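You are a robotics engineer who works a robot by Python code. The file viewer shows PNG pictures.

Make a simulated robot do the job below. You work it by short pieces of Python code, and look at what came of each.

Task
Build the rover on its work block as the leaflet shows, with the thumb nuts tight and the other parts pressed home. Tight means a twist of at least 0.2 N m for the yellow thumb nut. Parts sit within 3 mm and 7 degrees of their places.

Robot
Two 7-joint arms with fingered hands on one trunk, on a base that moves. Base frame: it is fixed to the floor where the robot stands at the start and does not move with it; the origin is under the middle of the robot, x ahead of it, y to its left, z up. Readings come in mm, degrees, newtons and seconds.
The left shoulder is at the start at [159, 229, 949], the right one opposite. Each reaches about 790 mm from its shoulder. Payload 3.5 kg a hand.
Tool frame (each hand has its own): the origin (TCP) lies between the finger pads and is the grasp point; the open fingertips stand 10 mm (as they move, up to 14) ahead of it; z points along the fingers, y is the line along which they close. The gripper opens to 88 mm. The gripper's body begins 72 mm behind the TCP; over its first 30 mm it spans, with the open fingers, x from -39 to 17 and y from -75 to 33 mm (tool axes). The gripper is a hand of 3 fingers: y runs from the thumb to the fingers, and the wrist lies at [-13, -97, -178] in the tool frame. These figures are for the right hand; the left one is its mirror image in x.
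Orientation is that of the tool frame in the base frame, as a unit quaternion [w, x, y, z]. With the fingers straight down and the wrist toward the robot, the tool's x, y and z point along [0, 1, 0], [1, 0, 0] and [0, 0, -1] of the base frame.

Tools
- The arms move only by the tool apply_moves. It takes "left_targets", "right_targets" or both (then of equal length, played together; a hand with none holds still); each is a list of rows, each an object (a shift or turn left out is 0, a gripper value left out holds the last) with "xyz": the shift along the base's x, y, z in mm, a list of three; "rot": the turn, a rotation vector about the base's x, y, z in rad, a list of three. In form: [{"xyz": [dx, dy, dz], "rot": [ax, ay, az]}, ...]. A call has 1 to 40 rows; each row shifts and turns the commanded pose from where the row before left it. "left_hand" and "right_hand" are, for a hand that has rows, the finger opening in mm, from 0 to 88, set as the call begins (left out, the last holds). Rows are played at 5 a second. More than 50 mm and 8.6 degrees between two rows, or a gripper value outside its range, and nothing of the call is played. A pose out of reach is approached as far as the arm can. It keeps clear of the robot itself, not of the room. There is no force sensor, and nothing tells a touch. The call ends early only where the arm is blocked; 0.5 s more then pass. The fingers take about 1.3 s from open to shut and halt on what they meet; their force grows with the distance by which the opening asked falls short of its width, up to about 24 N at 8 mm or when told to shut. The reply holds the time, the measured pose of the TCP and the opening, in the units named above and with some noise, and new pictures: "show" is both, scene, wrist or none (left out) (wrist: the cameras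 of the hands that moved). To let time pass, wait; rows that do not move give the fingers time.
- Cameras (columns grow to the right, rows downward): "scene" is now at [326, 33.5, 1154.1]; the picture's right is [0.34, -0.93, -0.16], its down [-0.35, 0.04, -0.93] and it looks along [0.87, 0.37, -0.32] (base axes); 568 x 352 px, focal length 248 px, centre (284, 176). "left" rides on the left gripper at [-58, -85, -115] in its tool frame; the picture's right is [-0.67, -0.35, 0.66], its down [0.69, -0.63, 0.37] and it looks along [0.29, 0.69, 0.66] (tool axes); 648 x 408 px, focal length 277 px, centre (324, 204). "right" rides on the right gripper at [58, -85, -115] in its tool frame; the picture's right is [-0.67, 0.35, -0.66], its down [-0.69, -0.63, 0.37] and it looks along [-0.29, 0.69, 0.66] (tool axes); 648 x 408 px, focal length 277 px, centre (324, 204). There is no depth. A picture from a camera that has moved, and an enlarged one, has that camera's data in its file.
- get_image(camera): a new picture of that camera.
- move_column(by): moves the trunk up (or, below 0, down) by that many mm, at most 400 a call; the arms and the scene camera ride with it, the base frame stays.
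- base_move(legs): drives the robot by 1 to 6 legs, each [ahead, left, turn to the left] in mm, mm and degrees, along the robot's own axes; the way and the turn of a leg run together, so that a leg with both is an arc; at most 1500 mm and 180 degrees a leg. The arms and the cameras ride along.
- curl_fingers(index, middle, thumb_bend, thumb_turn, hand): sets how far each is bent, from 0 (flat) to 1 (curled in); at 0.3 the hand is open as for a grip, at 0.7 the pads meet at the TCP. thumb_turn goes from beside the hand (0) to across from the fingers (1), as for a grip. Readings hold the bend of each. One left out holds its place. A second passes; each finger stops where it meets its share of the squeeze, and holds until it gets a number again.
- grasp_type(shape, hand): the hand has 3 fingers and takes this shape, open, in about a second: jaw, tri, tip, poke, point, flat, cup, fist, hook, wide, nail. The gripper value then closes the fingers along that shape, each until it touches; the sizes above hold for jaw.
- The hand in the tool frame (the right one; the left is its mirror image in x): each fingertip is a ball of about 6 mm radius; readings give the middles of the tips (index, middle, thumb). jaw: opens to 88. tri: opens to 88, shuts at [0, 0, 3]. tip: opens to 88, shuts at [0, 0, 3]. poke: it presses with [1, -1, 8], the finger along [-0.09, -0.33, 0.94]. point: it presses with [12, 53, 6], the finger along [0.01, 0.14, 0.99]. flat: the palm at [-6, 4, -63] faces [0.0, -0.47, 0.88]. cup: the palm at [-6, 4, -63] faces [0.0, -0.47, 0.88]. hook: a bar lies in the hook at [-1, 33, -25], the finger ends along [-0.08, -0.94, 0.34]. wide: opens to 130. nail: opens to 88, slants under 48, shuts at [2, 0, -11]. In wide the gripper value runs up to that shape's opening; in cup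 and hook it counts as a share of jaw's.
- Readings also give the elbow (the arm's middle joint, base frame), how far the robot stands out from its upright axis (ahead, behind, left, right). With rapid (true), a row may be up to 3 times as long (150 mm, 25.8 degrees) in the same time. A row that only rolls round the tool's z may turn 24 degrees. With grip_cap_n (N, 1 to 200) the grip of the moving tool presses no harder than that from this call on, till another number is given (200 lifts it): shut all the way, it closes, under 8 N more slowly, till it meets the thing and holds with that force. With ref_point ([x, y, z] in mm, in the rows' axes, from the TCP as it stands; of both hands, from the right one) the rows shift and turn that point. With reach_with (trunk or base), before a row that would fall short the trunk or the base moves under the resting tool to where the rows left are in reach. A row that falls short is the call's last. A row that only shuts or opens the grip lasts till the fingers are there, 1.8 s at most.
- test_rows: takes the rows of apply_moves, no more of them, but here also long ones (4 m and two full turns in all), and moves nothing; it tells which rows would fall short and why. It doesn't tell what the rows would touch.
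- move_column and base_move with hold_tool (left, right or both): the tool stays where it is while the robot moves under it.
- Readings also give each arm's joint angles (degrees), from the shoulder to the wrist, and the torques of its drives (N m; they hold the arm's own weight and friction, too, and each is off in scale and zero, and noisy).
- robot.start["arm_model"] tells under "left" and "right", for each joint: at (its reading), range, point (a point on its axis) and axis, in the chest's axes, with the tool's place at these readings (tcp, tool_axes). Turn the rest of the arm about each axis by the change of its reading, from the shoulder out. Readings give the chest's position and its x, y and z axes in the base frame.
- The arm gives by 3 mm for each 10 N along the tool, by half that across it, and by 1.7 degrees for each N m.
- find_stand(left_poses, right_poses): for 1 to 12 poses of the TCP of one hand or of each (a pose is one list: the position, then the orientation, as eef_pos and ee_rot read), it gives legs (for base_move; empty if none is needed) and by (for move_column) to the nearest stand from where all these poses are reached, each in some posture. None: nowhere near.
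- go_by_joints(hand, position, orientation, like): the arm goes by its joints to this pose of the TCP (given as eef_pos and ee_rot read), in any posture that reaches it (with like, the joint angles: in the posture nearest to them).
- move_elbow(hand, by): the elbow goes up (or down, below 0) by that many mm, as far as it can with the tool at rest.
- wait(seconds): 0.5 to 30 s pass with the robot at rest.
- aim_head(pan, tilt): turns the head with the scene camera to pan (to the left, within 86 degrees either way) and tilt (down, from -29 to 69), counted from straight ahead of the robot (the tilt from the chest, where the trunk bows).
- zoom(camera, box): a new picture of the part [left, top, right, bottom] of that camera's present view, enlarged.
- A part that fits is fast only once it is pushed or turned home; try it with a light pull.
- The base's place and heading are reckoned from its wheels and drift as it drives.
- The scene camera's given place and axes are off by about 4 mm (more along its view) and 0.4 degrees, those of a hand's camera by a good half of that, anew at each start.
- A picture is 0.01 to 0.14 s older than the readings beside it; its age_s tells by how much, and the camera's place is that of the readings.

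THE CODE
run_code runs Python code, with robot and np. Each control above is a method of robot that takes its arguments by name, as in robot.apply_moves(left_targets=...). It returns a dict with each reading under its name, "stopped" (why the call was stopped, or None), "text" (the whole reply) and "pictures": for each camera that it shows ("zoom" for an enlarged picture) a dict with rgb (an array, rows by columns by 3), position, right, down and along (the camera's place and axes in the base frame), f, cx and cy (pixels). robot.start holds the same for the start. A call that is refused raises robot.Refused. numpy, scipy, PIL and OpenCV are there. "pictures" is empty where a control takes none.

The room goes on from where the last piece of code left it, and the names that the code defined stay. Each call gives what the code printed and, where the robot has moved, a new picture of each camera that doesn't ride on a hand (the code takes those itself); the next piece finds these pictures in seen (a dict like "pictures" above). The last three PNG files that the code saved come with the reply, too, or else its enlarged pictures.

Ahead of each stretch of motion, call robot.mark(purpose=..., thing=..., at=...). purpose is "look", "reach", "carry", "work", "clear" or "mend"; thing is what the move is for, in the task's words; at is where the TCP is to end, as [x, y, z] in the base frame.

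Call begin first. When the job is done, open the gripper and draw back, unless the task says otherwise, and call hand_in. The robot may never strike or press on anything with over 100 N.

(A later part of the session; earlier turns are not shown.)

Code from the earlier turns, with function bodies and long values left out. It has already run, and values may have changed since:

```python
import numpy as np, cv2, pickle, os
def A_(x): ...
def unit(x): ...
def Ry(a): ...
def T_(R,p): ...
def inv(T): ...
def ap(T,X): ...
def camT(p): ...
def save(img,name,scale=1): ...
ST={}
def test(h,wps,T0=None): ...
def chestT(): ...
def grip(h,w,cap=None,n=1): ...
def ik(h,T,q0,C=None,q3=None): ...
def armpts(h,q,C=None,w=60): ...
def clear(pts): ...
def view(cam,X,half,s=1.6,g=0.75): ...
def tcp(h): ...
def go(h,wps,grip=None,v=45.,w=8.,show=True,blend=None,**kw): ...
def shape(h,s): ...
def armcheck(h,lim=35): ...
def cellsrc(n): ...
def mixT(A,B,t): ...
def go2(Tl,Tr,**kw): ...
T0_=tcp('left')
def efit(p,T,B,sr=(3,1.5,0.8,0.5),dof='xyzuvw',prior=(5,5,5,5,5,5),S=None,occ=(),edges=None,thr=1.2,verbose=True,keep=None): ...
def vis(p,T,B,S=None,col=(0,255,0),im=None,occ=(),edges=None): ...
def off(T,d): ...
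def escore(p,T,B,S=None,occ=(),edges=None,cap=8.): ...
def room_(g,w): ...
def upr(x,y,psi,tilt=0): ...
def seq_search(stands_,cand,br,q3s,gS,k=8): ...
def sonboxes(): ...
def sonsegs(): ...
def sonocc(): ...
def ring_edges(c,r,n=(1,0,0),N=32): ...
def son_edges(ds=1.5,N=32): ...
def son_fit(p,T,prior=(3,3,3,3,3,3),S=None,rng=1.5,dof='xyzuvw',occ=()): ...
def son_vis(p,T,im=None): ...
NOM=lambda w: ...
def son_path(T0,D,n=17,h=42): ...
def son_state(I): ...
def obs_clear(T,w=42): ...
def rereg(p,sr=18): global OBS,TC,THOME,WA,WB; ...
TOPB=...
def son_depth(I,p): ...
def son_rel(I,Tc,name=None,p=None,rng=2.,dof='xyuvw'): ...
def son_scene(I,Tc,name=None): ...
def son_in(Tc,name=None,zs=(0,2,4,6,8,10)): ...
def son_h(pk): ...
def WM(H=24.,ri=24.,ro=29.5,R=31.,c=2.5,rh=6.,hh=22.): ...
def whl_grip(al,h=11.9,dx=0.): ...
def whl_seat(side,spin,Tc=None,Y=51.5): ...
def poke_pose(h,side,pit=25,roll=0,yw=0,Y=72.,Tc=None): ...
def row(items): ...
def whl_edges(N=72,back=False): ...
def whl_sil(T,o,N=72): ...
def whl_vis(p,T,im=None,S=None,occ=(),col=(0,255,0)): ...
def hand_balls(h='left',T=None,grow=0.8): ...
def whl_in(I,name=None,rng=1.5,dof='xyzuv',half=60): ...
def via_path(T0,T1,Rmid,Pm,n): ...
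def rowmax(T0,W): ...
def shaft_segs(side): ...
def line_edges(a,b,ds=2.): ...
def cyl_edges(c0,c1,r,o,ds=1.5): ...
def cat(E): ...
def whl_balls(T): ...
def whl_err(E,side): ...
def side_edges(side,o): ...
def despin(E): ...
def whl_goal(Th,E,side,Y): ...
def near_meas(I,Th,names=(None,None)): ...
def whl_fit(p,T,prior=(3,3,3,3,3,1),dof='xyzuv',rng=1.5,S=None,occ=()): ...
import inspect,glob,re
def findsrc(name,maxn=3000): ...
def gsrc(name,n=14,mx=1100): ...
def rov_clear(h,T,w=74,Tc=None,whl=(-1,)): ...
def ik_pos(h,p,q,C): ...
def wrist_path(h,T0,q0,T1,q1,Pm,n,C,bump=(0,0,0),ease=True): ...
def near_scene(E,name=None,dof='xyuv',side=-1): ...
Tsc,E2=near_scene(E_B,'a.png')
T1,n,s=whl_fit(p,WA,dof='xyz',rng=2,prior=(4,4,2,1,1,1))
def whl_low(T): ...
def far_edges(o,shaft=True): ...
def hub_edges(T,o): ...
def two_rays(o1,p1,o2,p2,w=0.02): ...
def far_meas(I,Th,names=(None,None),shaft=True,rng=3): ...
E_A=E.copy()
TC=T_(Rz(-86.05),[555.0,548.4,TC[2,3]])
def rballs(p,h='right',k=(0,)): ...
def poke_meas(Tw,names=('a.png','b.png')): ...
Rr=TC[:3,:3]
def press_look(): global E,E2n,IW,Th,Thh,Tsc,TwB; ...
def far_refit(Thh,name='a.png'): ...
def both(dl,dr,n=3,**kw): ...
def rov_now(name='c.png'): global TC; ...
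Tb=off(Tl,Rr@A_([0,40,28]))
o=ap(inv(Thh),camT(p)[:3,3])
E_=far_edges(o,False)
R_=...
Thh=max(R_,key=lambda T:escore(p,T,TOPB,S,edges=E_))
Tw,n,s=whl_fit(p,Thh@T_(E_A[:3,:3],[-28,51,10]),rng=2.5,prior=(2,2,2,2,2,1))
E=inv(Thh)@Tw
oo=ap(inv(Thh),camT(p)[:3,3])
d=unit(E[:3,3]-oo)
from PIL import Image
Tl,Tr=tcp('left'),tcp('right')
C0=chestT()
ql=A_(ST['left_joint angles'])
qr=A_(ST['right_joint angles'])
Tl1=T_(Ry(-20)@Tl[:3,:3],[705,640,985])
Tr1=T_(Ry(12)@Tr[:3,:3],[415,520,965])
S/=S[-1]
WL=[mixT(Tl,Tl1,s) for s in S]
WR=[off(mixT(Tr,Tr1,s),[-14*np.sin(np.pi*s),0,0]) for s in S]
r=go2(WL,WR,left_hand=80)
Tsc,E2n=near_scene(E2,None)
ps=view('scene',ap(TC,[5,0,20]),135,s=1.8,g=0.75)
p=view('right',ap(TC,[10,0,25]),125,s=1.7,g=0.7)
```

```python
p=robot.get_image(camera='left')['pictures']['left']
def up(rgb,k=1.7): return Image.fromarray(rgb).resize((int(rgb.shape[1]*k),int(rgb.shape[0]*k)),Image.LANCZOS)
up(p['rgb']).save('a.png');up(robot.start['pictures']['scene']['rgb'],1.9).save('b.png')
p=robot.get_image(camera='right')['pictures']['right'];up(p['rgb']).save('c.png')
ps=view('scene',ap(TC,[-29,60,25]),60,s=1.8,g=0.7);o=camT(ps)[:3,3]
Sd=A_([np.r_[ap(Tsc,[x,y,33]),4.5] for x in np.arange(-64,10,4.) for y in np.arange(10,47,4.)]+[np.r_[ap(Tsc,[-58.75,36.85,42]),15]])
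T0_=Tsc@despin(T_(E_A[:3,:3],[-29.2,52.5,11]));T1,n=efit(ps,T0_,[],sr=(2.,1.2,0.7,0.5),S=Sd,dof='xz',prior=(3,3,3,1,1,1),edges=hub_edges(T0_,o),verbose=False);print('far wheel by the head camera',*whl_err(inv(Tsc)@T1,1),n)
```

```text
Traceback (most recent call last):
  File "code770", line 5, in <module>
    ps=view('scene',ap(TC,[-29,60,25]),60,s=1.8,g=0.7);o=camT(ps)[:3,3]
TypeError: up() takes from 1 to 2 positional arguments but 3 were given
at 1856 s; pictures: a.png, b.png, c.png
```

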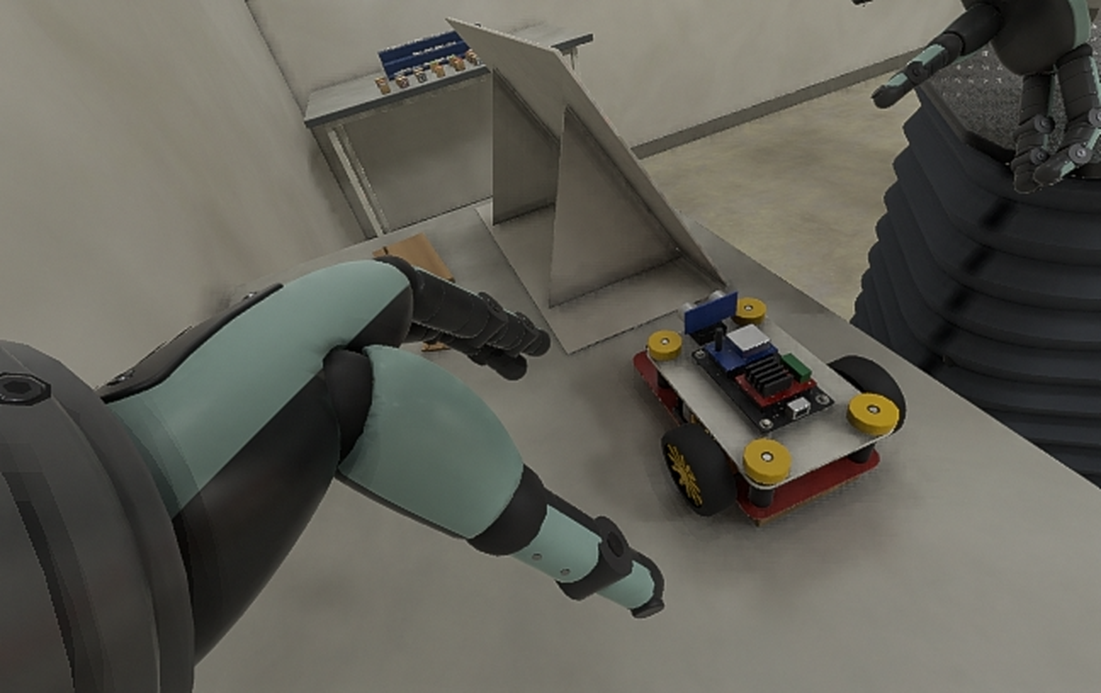

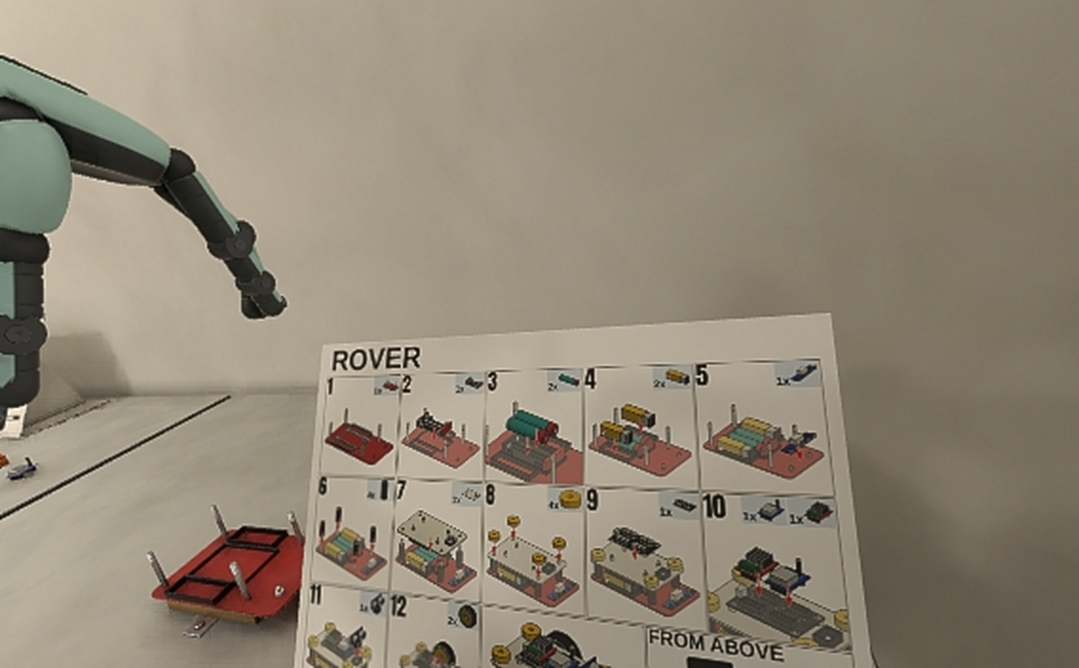

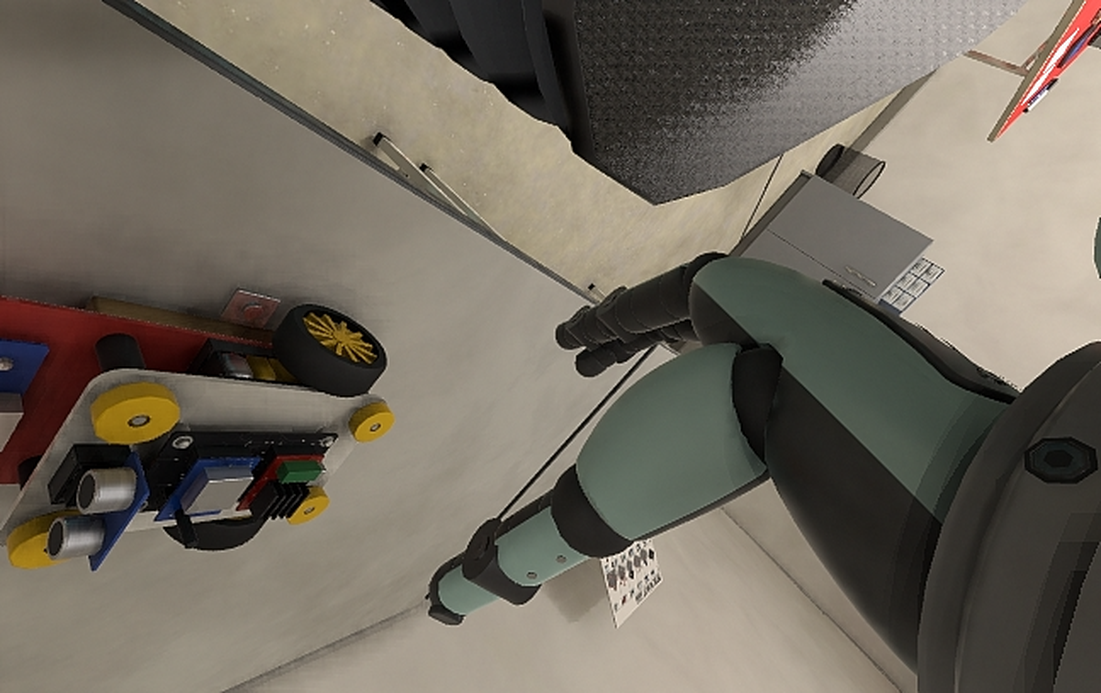

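```python
s=gsrc('up',mx=2000);print(s[:500]);exec(s.split(': ',1)[1] if s.startswith('lib') else s)
ps=view('scene',ap(TC,[-29,60,25]),60,s=1.8,g=0.7);o=camT(ps)[:3,3]
Sd=A_([np.r_[ap(Tsc,[x,y,33]),4.5] for x in np.arange(-64,10,4.) for y in np.arange(10,47,4.)]+[np.r_[ap(Tsc,[-58.75,36.85,42]),15]])
T0_=Tsc@despin(T_(E_A[:3,:3],[-29.2,52.5,11]));T1,n=efit(ps,T0_,[],sr=(2.,1.2,0.7,0.5),S=Sd,dof='xz',prior=(3,3,3,1,1,1),edges=hub_edges(T0_,o),verbose=False);print('far wheel by the head camera',*whl_err(inv(Tsc)@T1,1),n)
import os
fs_=sorted(glob.glob('**/*.png',recursive=True));print(len(fs_),fs_[:30],os.getcwd())
for i in range(1,200):
    try: c=cellsrc(i)
    except Exception: continue
    if c and 'cradle' in c.lower(): print(i,[l[:160] for l in c.split('\n') if 'cradle' in l.lower()][:2])
```

```text
lib.py: def up(p,s,gamma=1.0):
    q=dict(p);im=cv2.resize(p['rgb'],None,fx=s,fy=s,interpolation=cv2.INTER_CUBIC)
    if gamma!=1: im=(255*(im/255.)**gamma).astype('uint8')
    q['rgb']=im;q['f']=p['f']*s;q['cx']=p['cx']*s;q['cy']=p['cy']*s;return q
far wheel by the head camera [ 0.12 52.17  0.  ] [ 0.2 -0.7] 36
3835 ['a.png', 'b.png', 'c.png', 'pics/000_left.png', 'pics/000_right.png', 'pics/000_scene.png', 'pics/001_scene.png', 'pics/002_zoom.png', 'pics/003_scene.png', 'pics/004_scene.png', 'pics/005_zoom.png', 'pics/006_zoom.png', 'pics/007_zoom.png', 'pics/008_zoom.png', 'pics/009_zoom.png', 'pics/010_zoom.png', 'pics/011_zoom.png', 'pics/012_zoom.png', 'pics/013_zoom.png', 'pics/014_scene.png', 'pics/015_scene.png', 'pics/016_zoom.png', 'pics/017_zoom.png', 'pics/018_zoom.png', 'pics/019_scene.png', 'pics/020_left.png', 'pics/021_right.png', 'pics/022_scene.png', 'pics/023_left.png', 'pics/024_right.png'] /workdir/runs/start0
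at 1856 s; pictures: 4975_zoom.png
```

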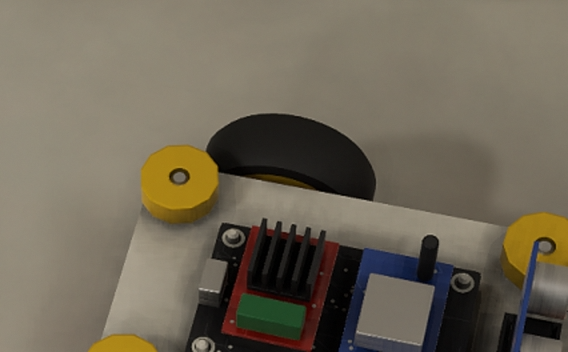

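```python
im=Image.open('pics/004_scene.png');print(im.info)
def cam_of(f):
    im=Image.open(f);return im,im.info
L=sorted(glob.glob('pics/*_scene.png'),key=lambda s:int(os.path.basename(s).split('_')[0]));print(len(L),L[:12],L[-40:])
def sheet(fl,name,cols=3):
    W_s,H_s=568,352;rows=(len(fl)+cols-1)//cols;S_=Image.new('RGB',(W_s*cols,H_s*rows))
    from PIL import ImageDraw
    for i,f in enumerate(fl):
        a=Image.open(f).convert('RGB').resize((W_s,H_s));ImageDraw.Draw(a).text((4,4),f,fill=(255,0,0));S_.paste(a,((i%cols)*W_s,(i//cols)*H_s))
    S_.save(name)
sheet(L[1:10],'a.png');sheet(L[-42:-24:2],'b.png')
```

```text
{}
836 ['pics/000_scene.png', 'pics/001_scene.png', 'pics/003_scene.png', 'pics/004_scene.png', 'pics/014_scene.png', 'pics/015_scene.png', 'pics/019_scene.png', 'pics/022_scene.png', 'pics/037_scene.png', 'pics/039_scene.png', 'pics/040_scene.png', 'pics/041_scene.png'] ['pics/4842_scene.png', 'pics/4844_scene.png', 'pics/4851_scene.png', 'pics/4857_scene.png', 'pics/4859_scene.png', 'pics/4861_scene.png', 'pics/4865_scene.png', 'pics/4871_scene.png', 'pics/4873_scene.png', 'pics/4875_scene.png', 'pics/4879_scene.png', 'pics/4885_scene.png', 'pics/4887_scene.png', 'pics/4889_scene.png', 'pics/4902_scene.png', 'pics/4904_scene.png', 'pics/4906_scene.png', 'pics/4907_scene.png', 'pics/4914_scene.png', 'pics/4916_scene.png', 'pics/4918_scene.png', 'pics/4920_scene.png', 'pics/4922_scene.png', 'pics/4926_scene.png', 'pics/4928_scene.png', 'pics/4930_scene.png', 'pics/4934_scene.png', 'pics/4936_scene.png', 'pics/4938_scene.png', 'pics/4942_scene.png', 'pics/4946_scene.png', 'pics/4948_scene.png', 'pics/4952_scene.png', 'pics/4956_scene.png', 'pics/4959_scene.png', 'pics/4961_scene.png', 'pics/4963_scene.png', 'pics/4969_scene.png', 'pics/4972_scene.png',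 'pics/4974_scene.png']
at 1856 s; pictures: a.png, b.png
```

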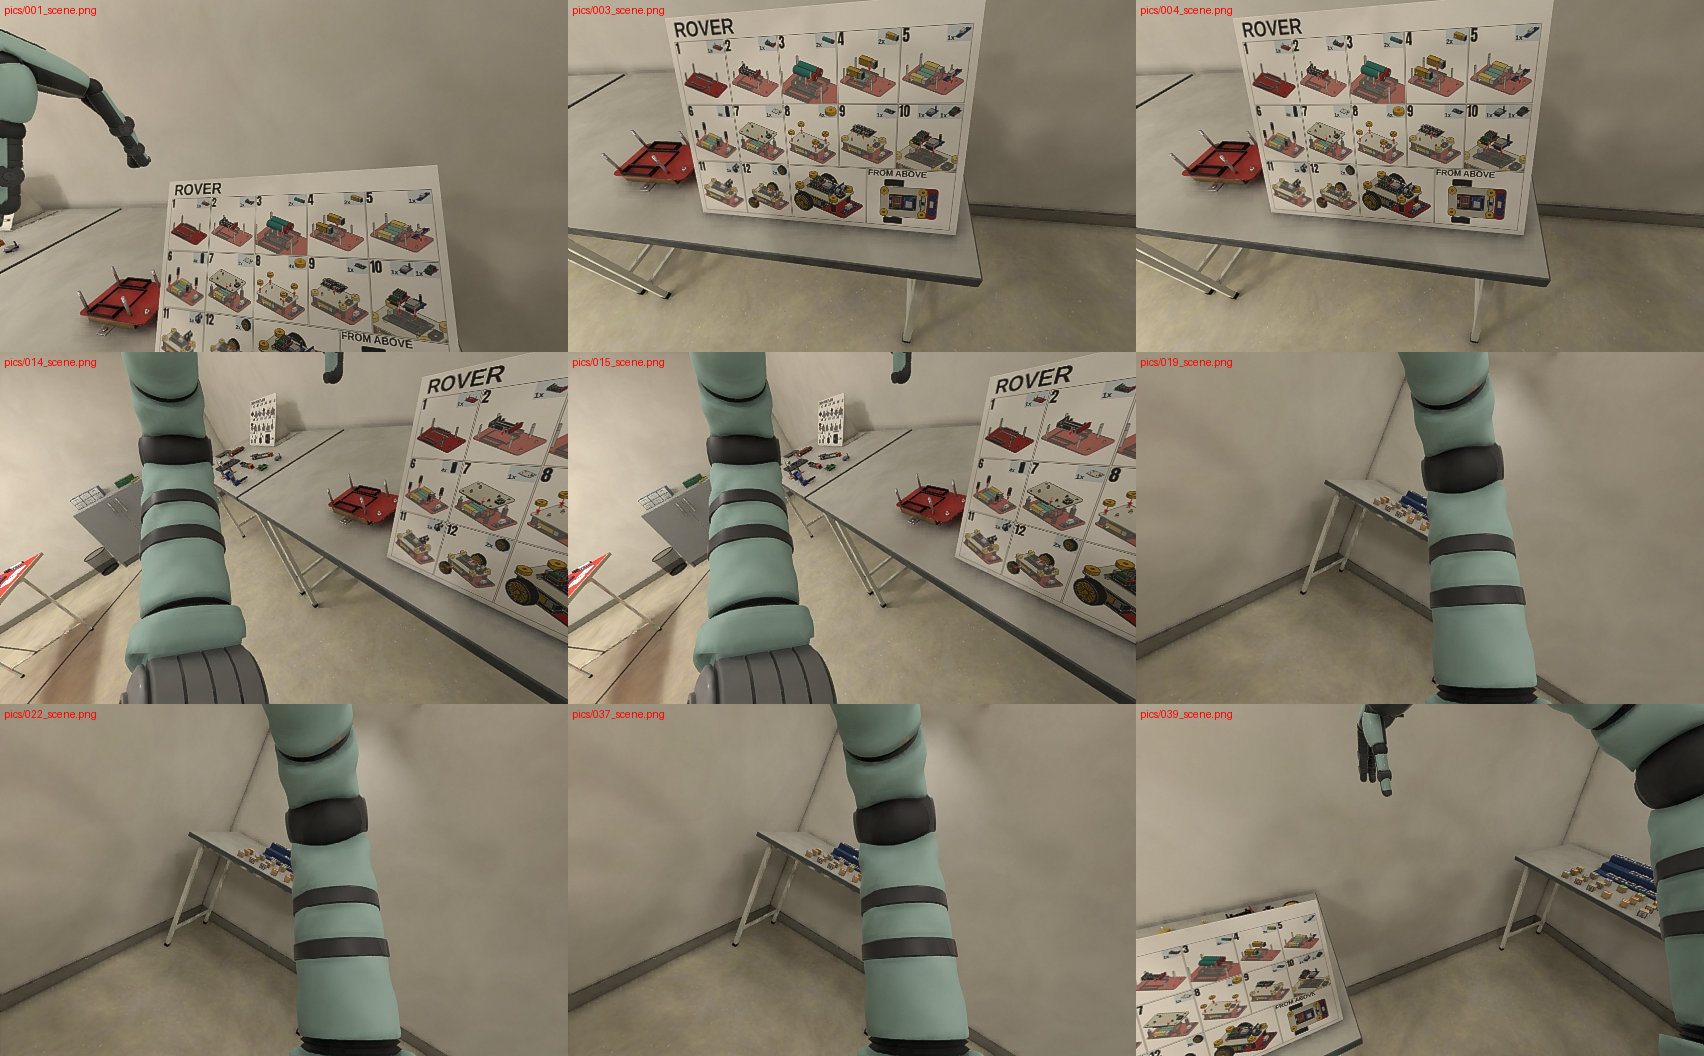

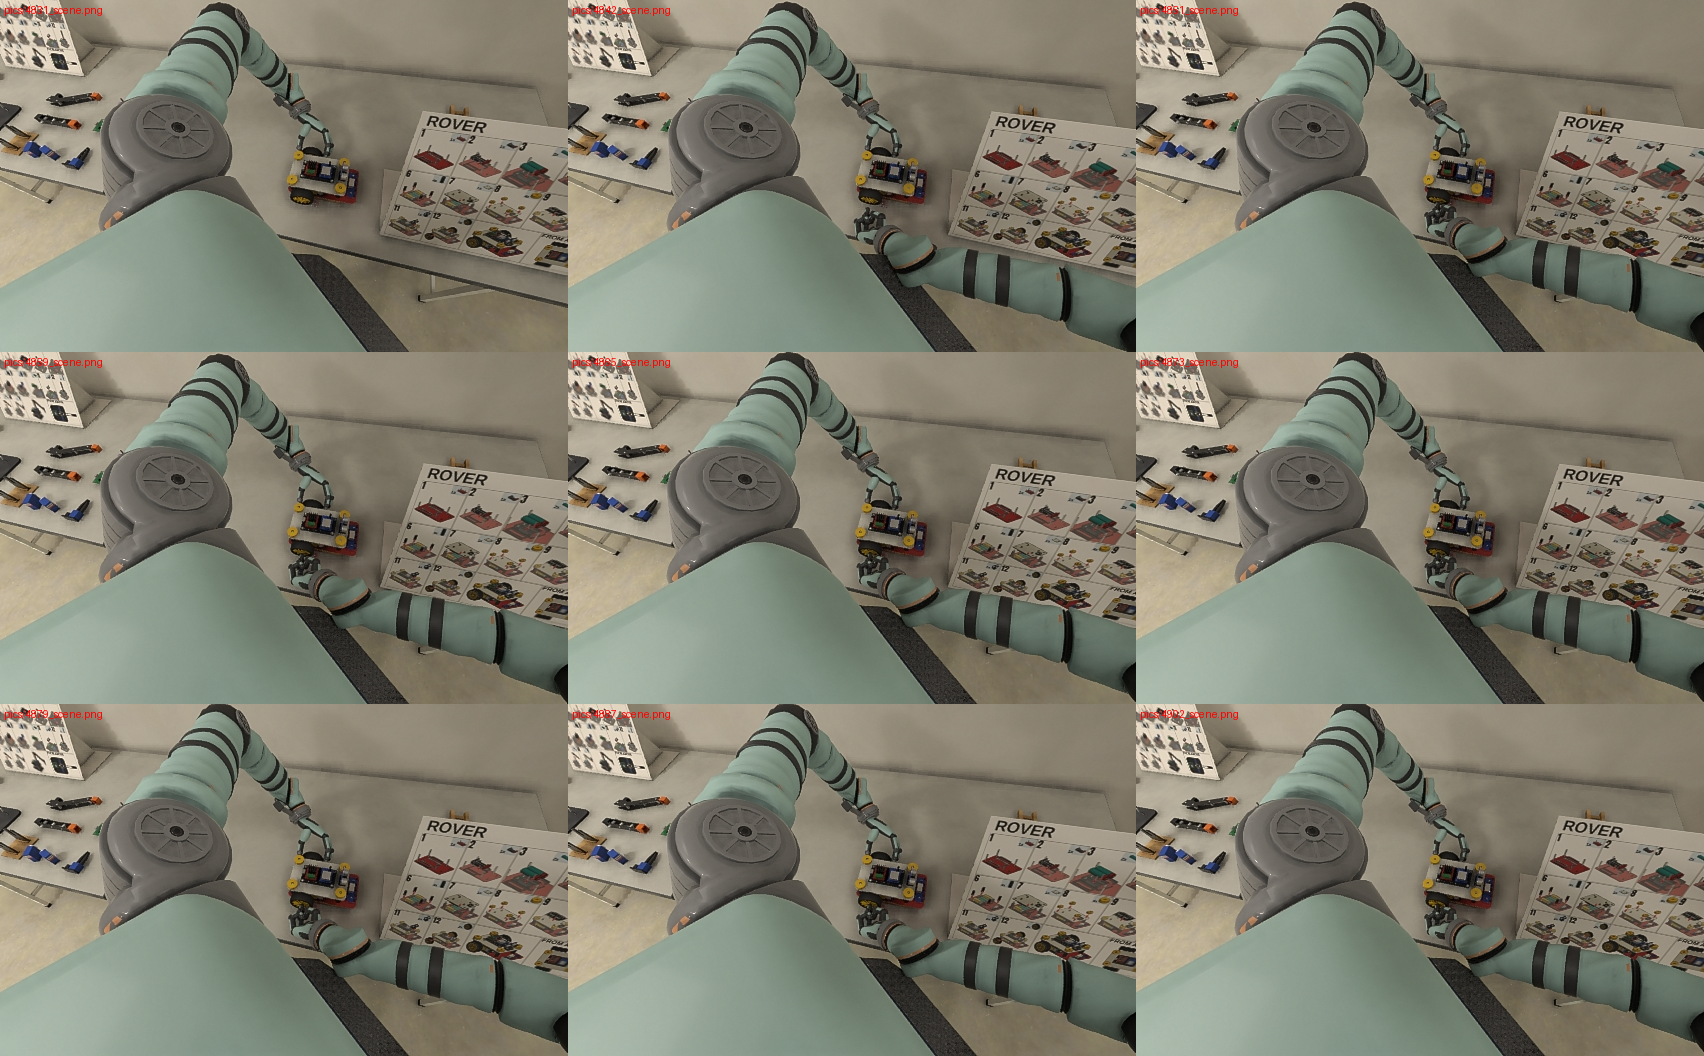

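```python
sheet(L[11:47:3],'a.png');k=[i for i,f in enumerate(L) if int(os.path.basename(f).split('_')[0])>4640][0]
sheet(L[k-60:k+12:6],'b.png');print(L[k-60:k+12:6])
```

```text
['pics/4387_scene.png', 'pics/4425_scene.png', 'pics/4441_scene.png', 'pics/4464_scene.png', 'pics/4495_scene.png', 'pics/4522_scene.png', 'pics/4549_scene.png', 'pics/4578_scene.png', 'pics/4597_scene.png', 'pics/4616_scene.png', 'pics/4643_scene.png', 'pics/4666_scene.png']
at 1856 s; pictures: a.png, b.png
```

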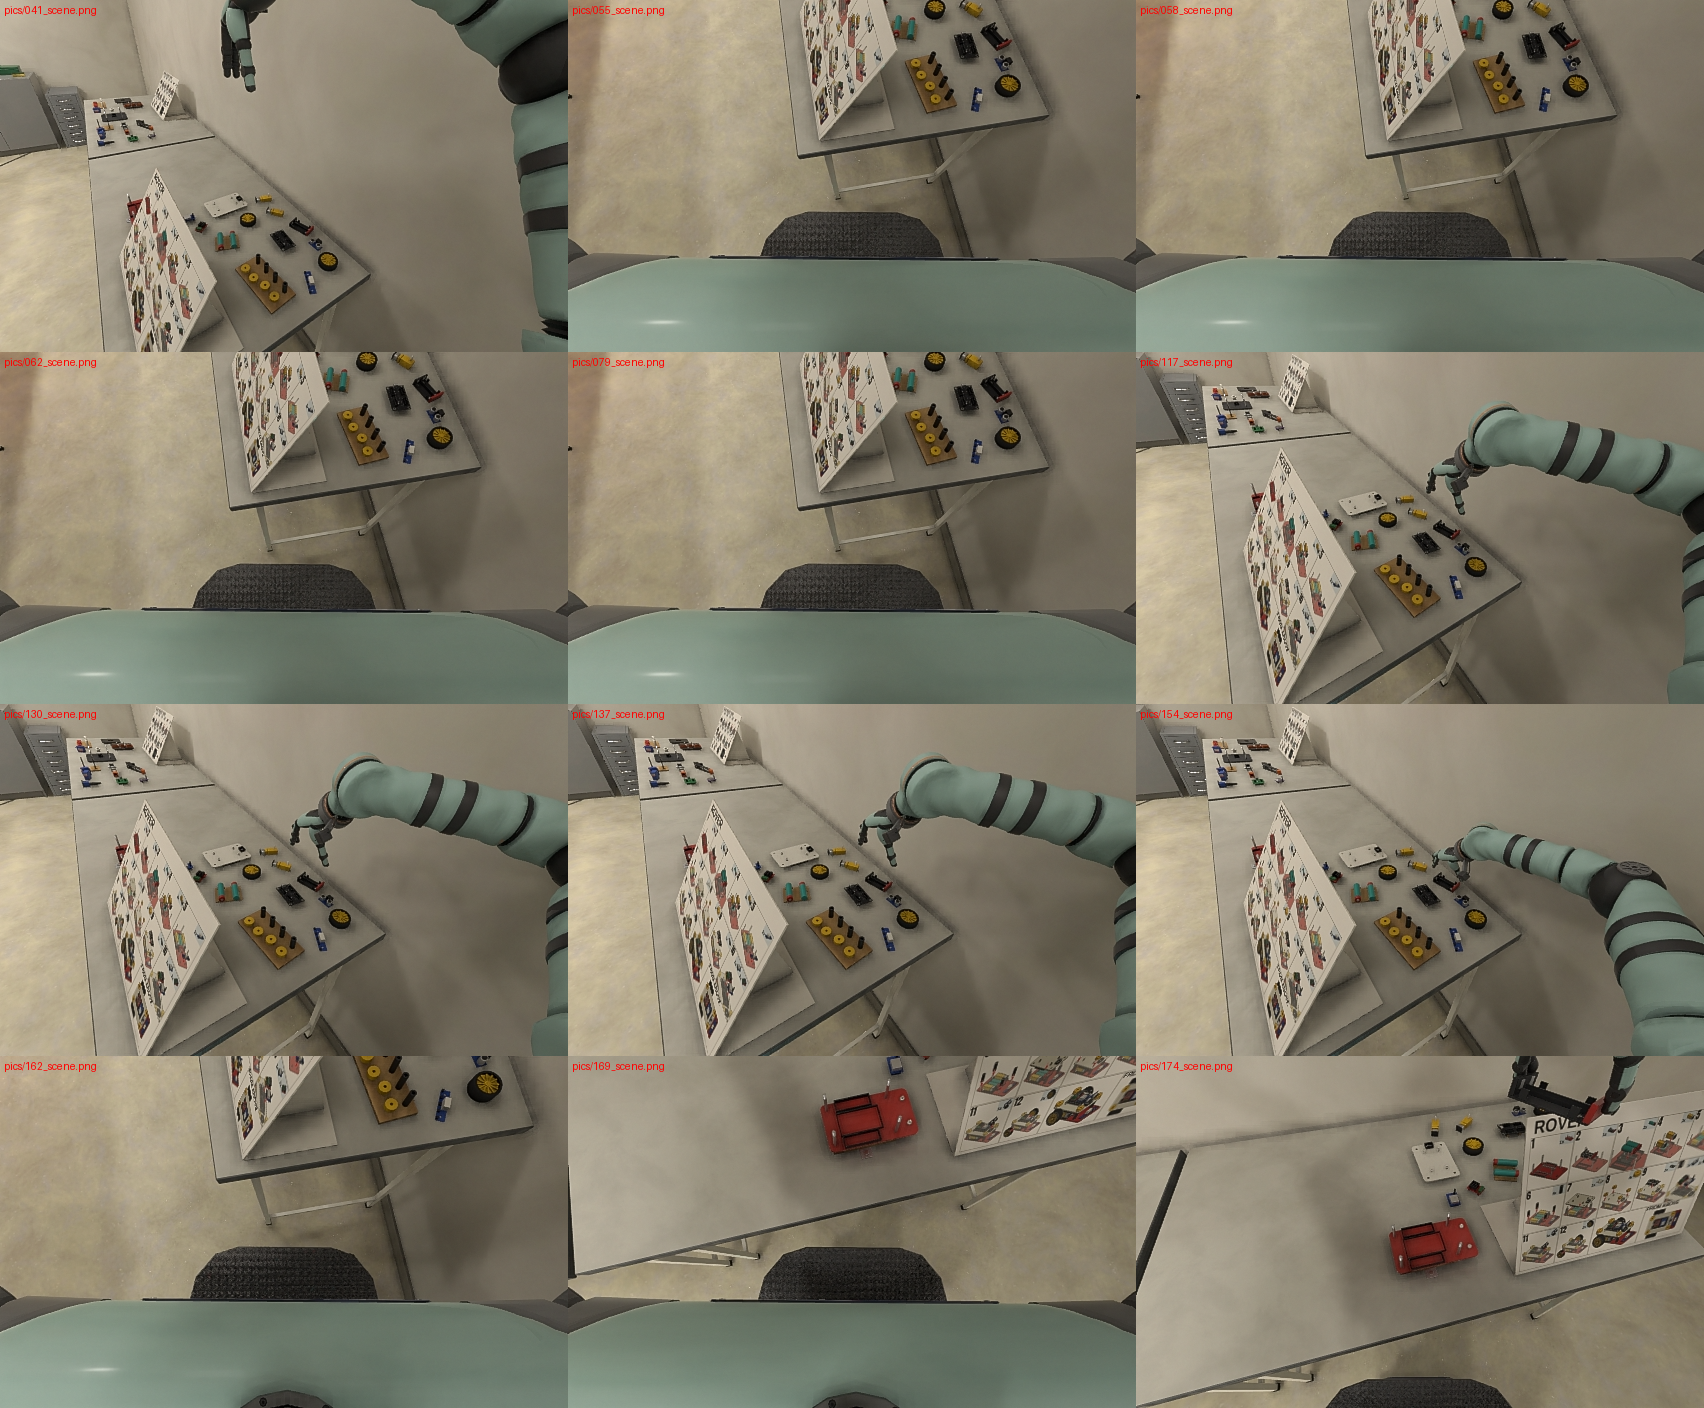

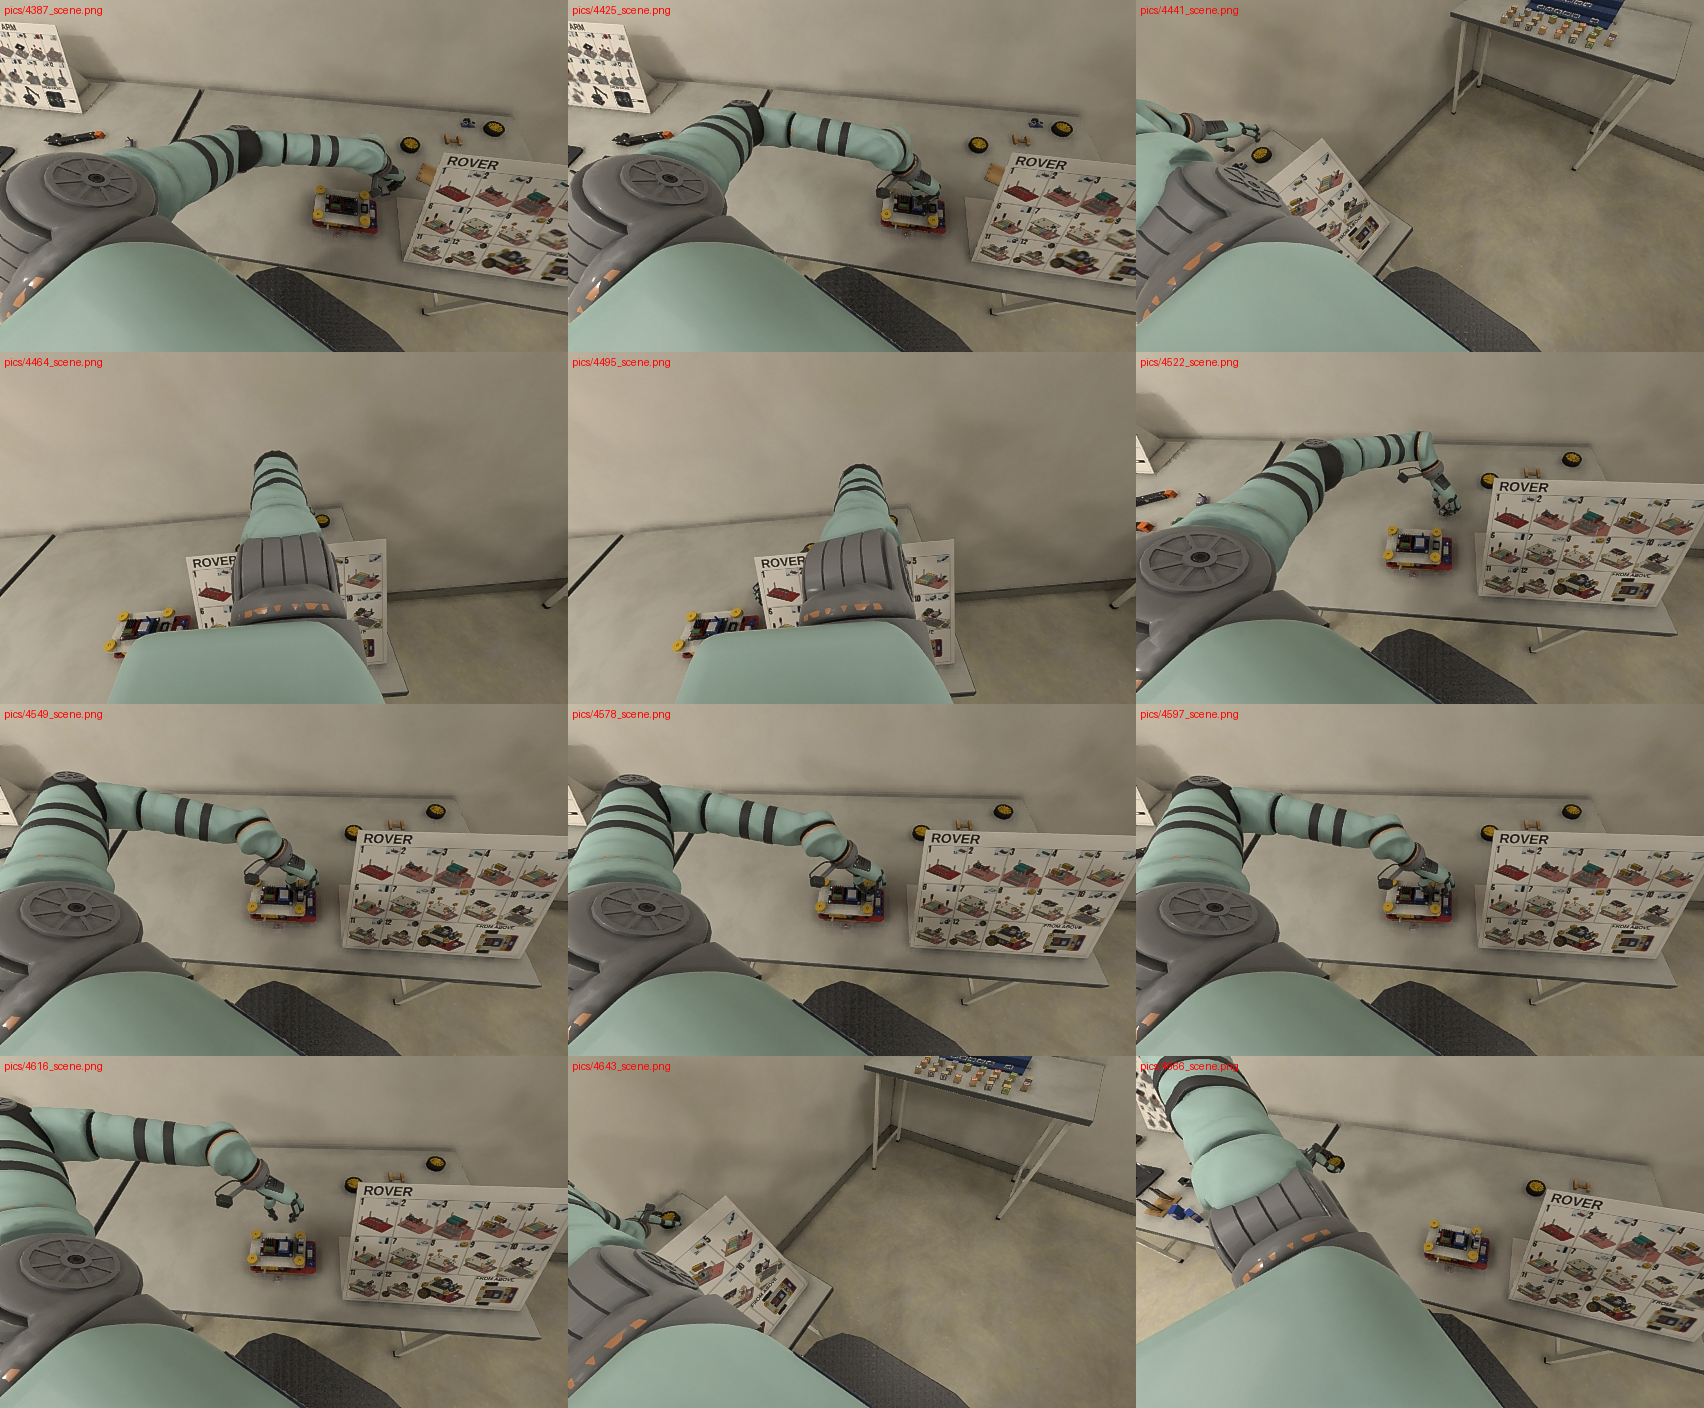

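```python
for i in range(1,110):
    try: c=cellsrc(i)
    except Exception: continue
    if c:
        ls=[l[:170] for l in c.split('\n') if re.search(r'cell|CELL',l) and re.search(r'7\d\d',l)]
        if ls: print(i,ls[:2])
idx=[i for i,f in enumerate(L) if 174<=int(os.path.basename(f).split('_')[0])<=1500]
sheet([L[i] for i in idx[::max(len(idx)//15,1)]][:15],'a.png')
```

```text
49 ["U=joint({'c1':dict(m=cell,T=T_(Rz(-103),[750,275,793]),dims=dict(L=65,r=9.2,band=9),dof='xyzw',dsig=.5),'c2':dict(m=cell,T=T_(Rz(77),[790,262,793]),dims=dict(L=65,r=9.2,b"]
50 ["P_={'cell1':T_(lean(-105.5,0),[750,275,796]),'cellplace':T_(lean(-87,0),[574,538,835]),'cell2':T_(lean(-105.6,0),[790,262,796]),'cellplace93':T_(lean(93,0),[553,538,835])"]
55 ["mark('reach','cell',[791,260,797])"]
at 1856 s; pictures: a.png
```

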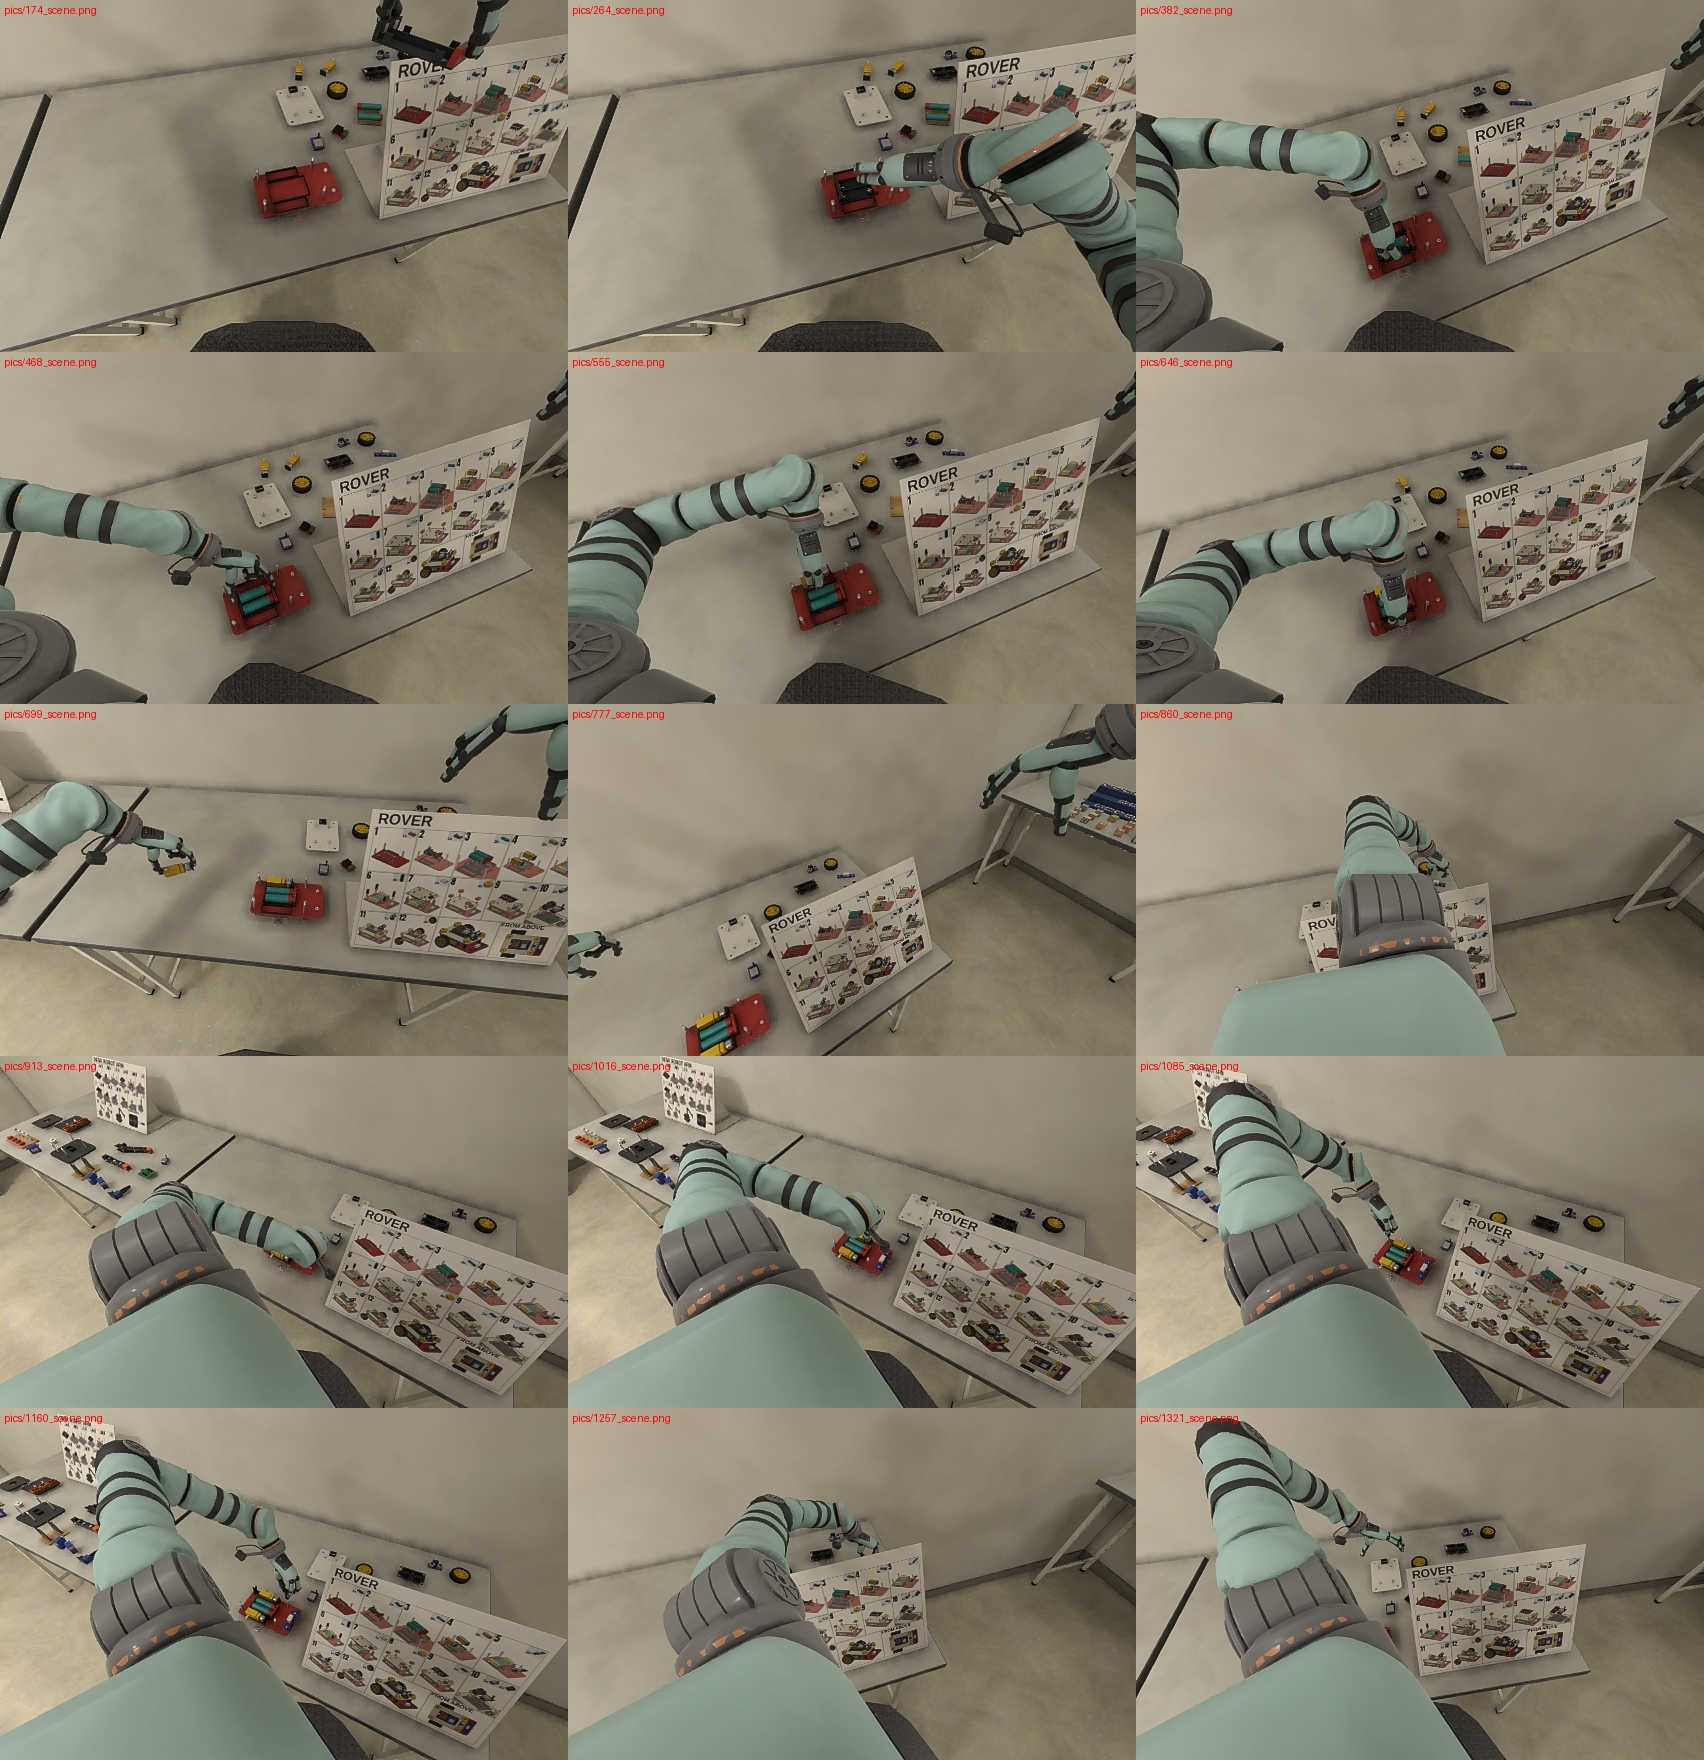

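Request:
hand_in()

```text
Handed in.
```

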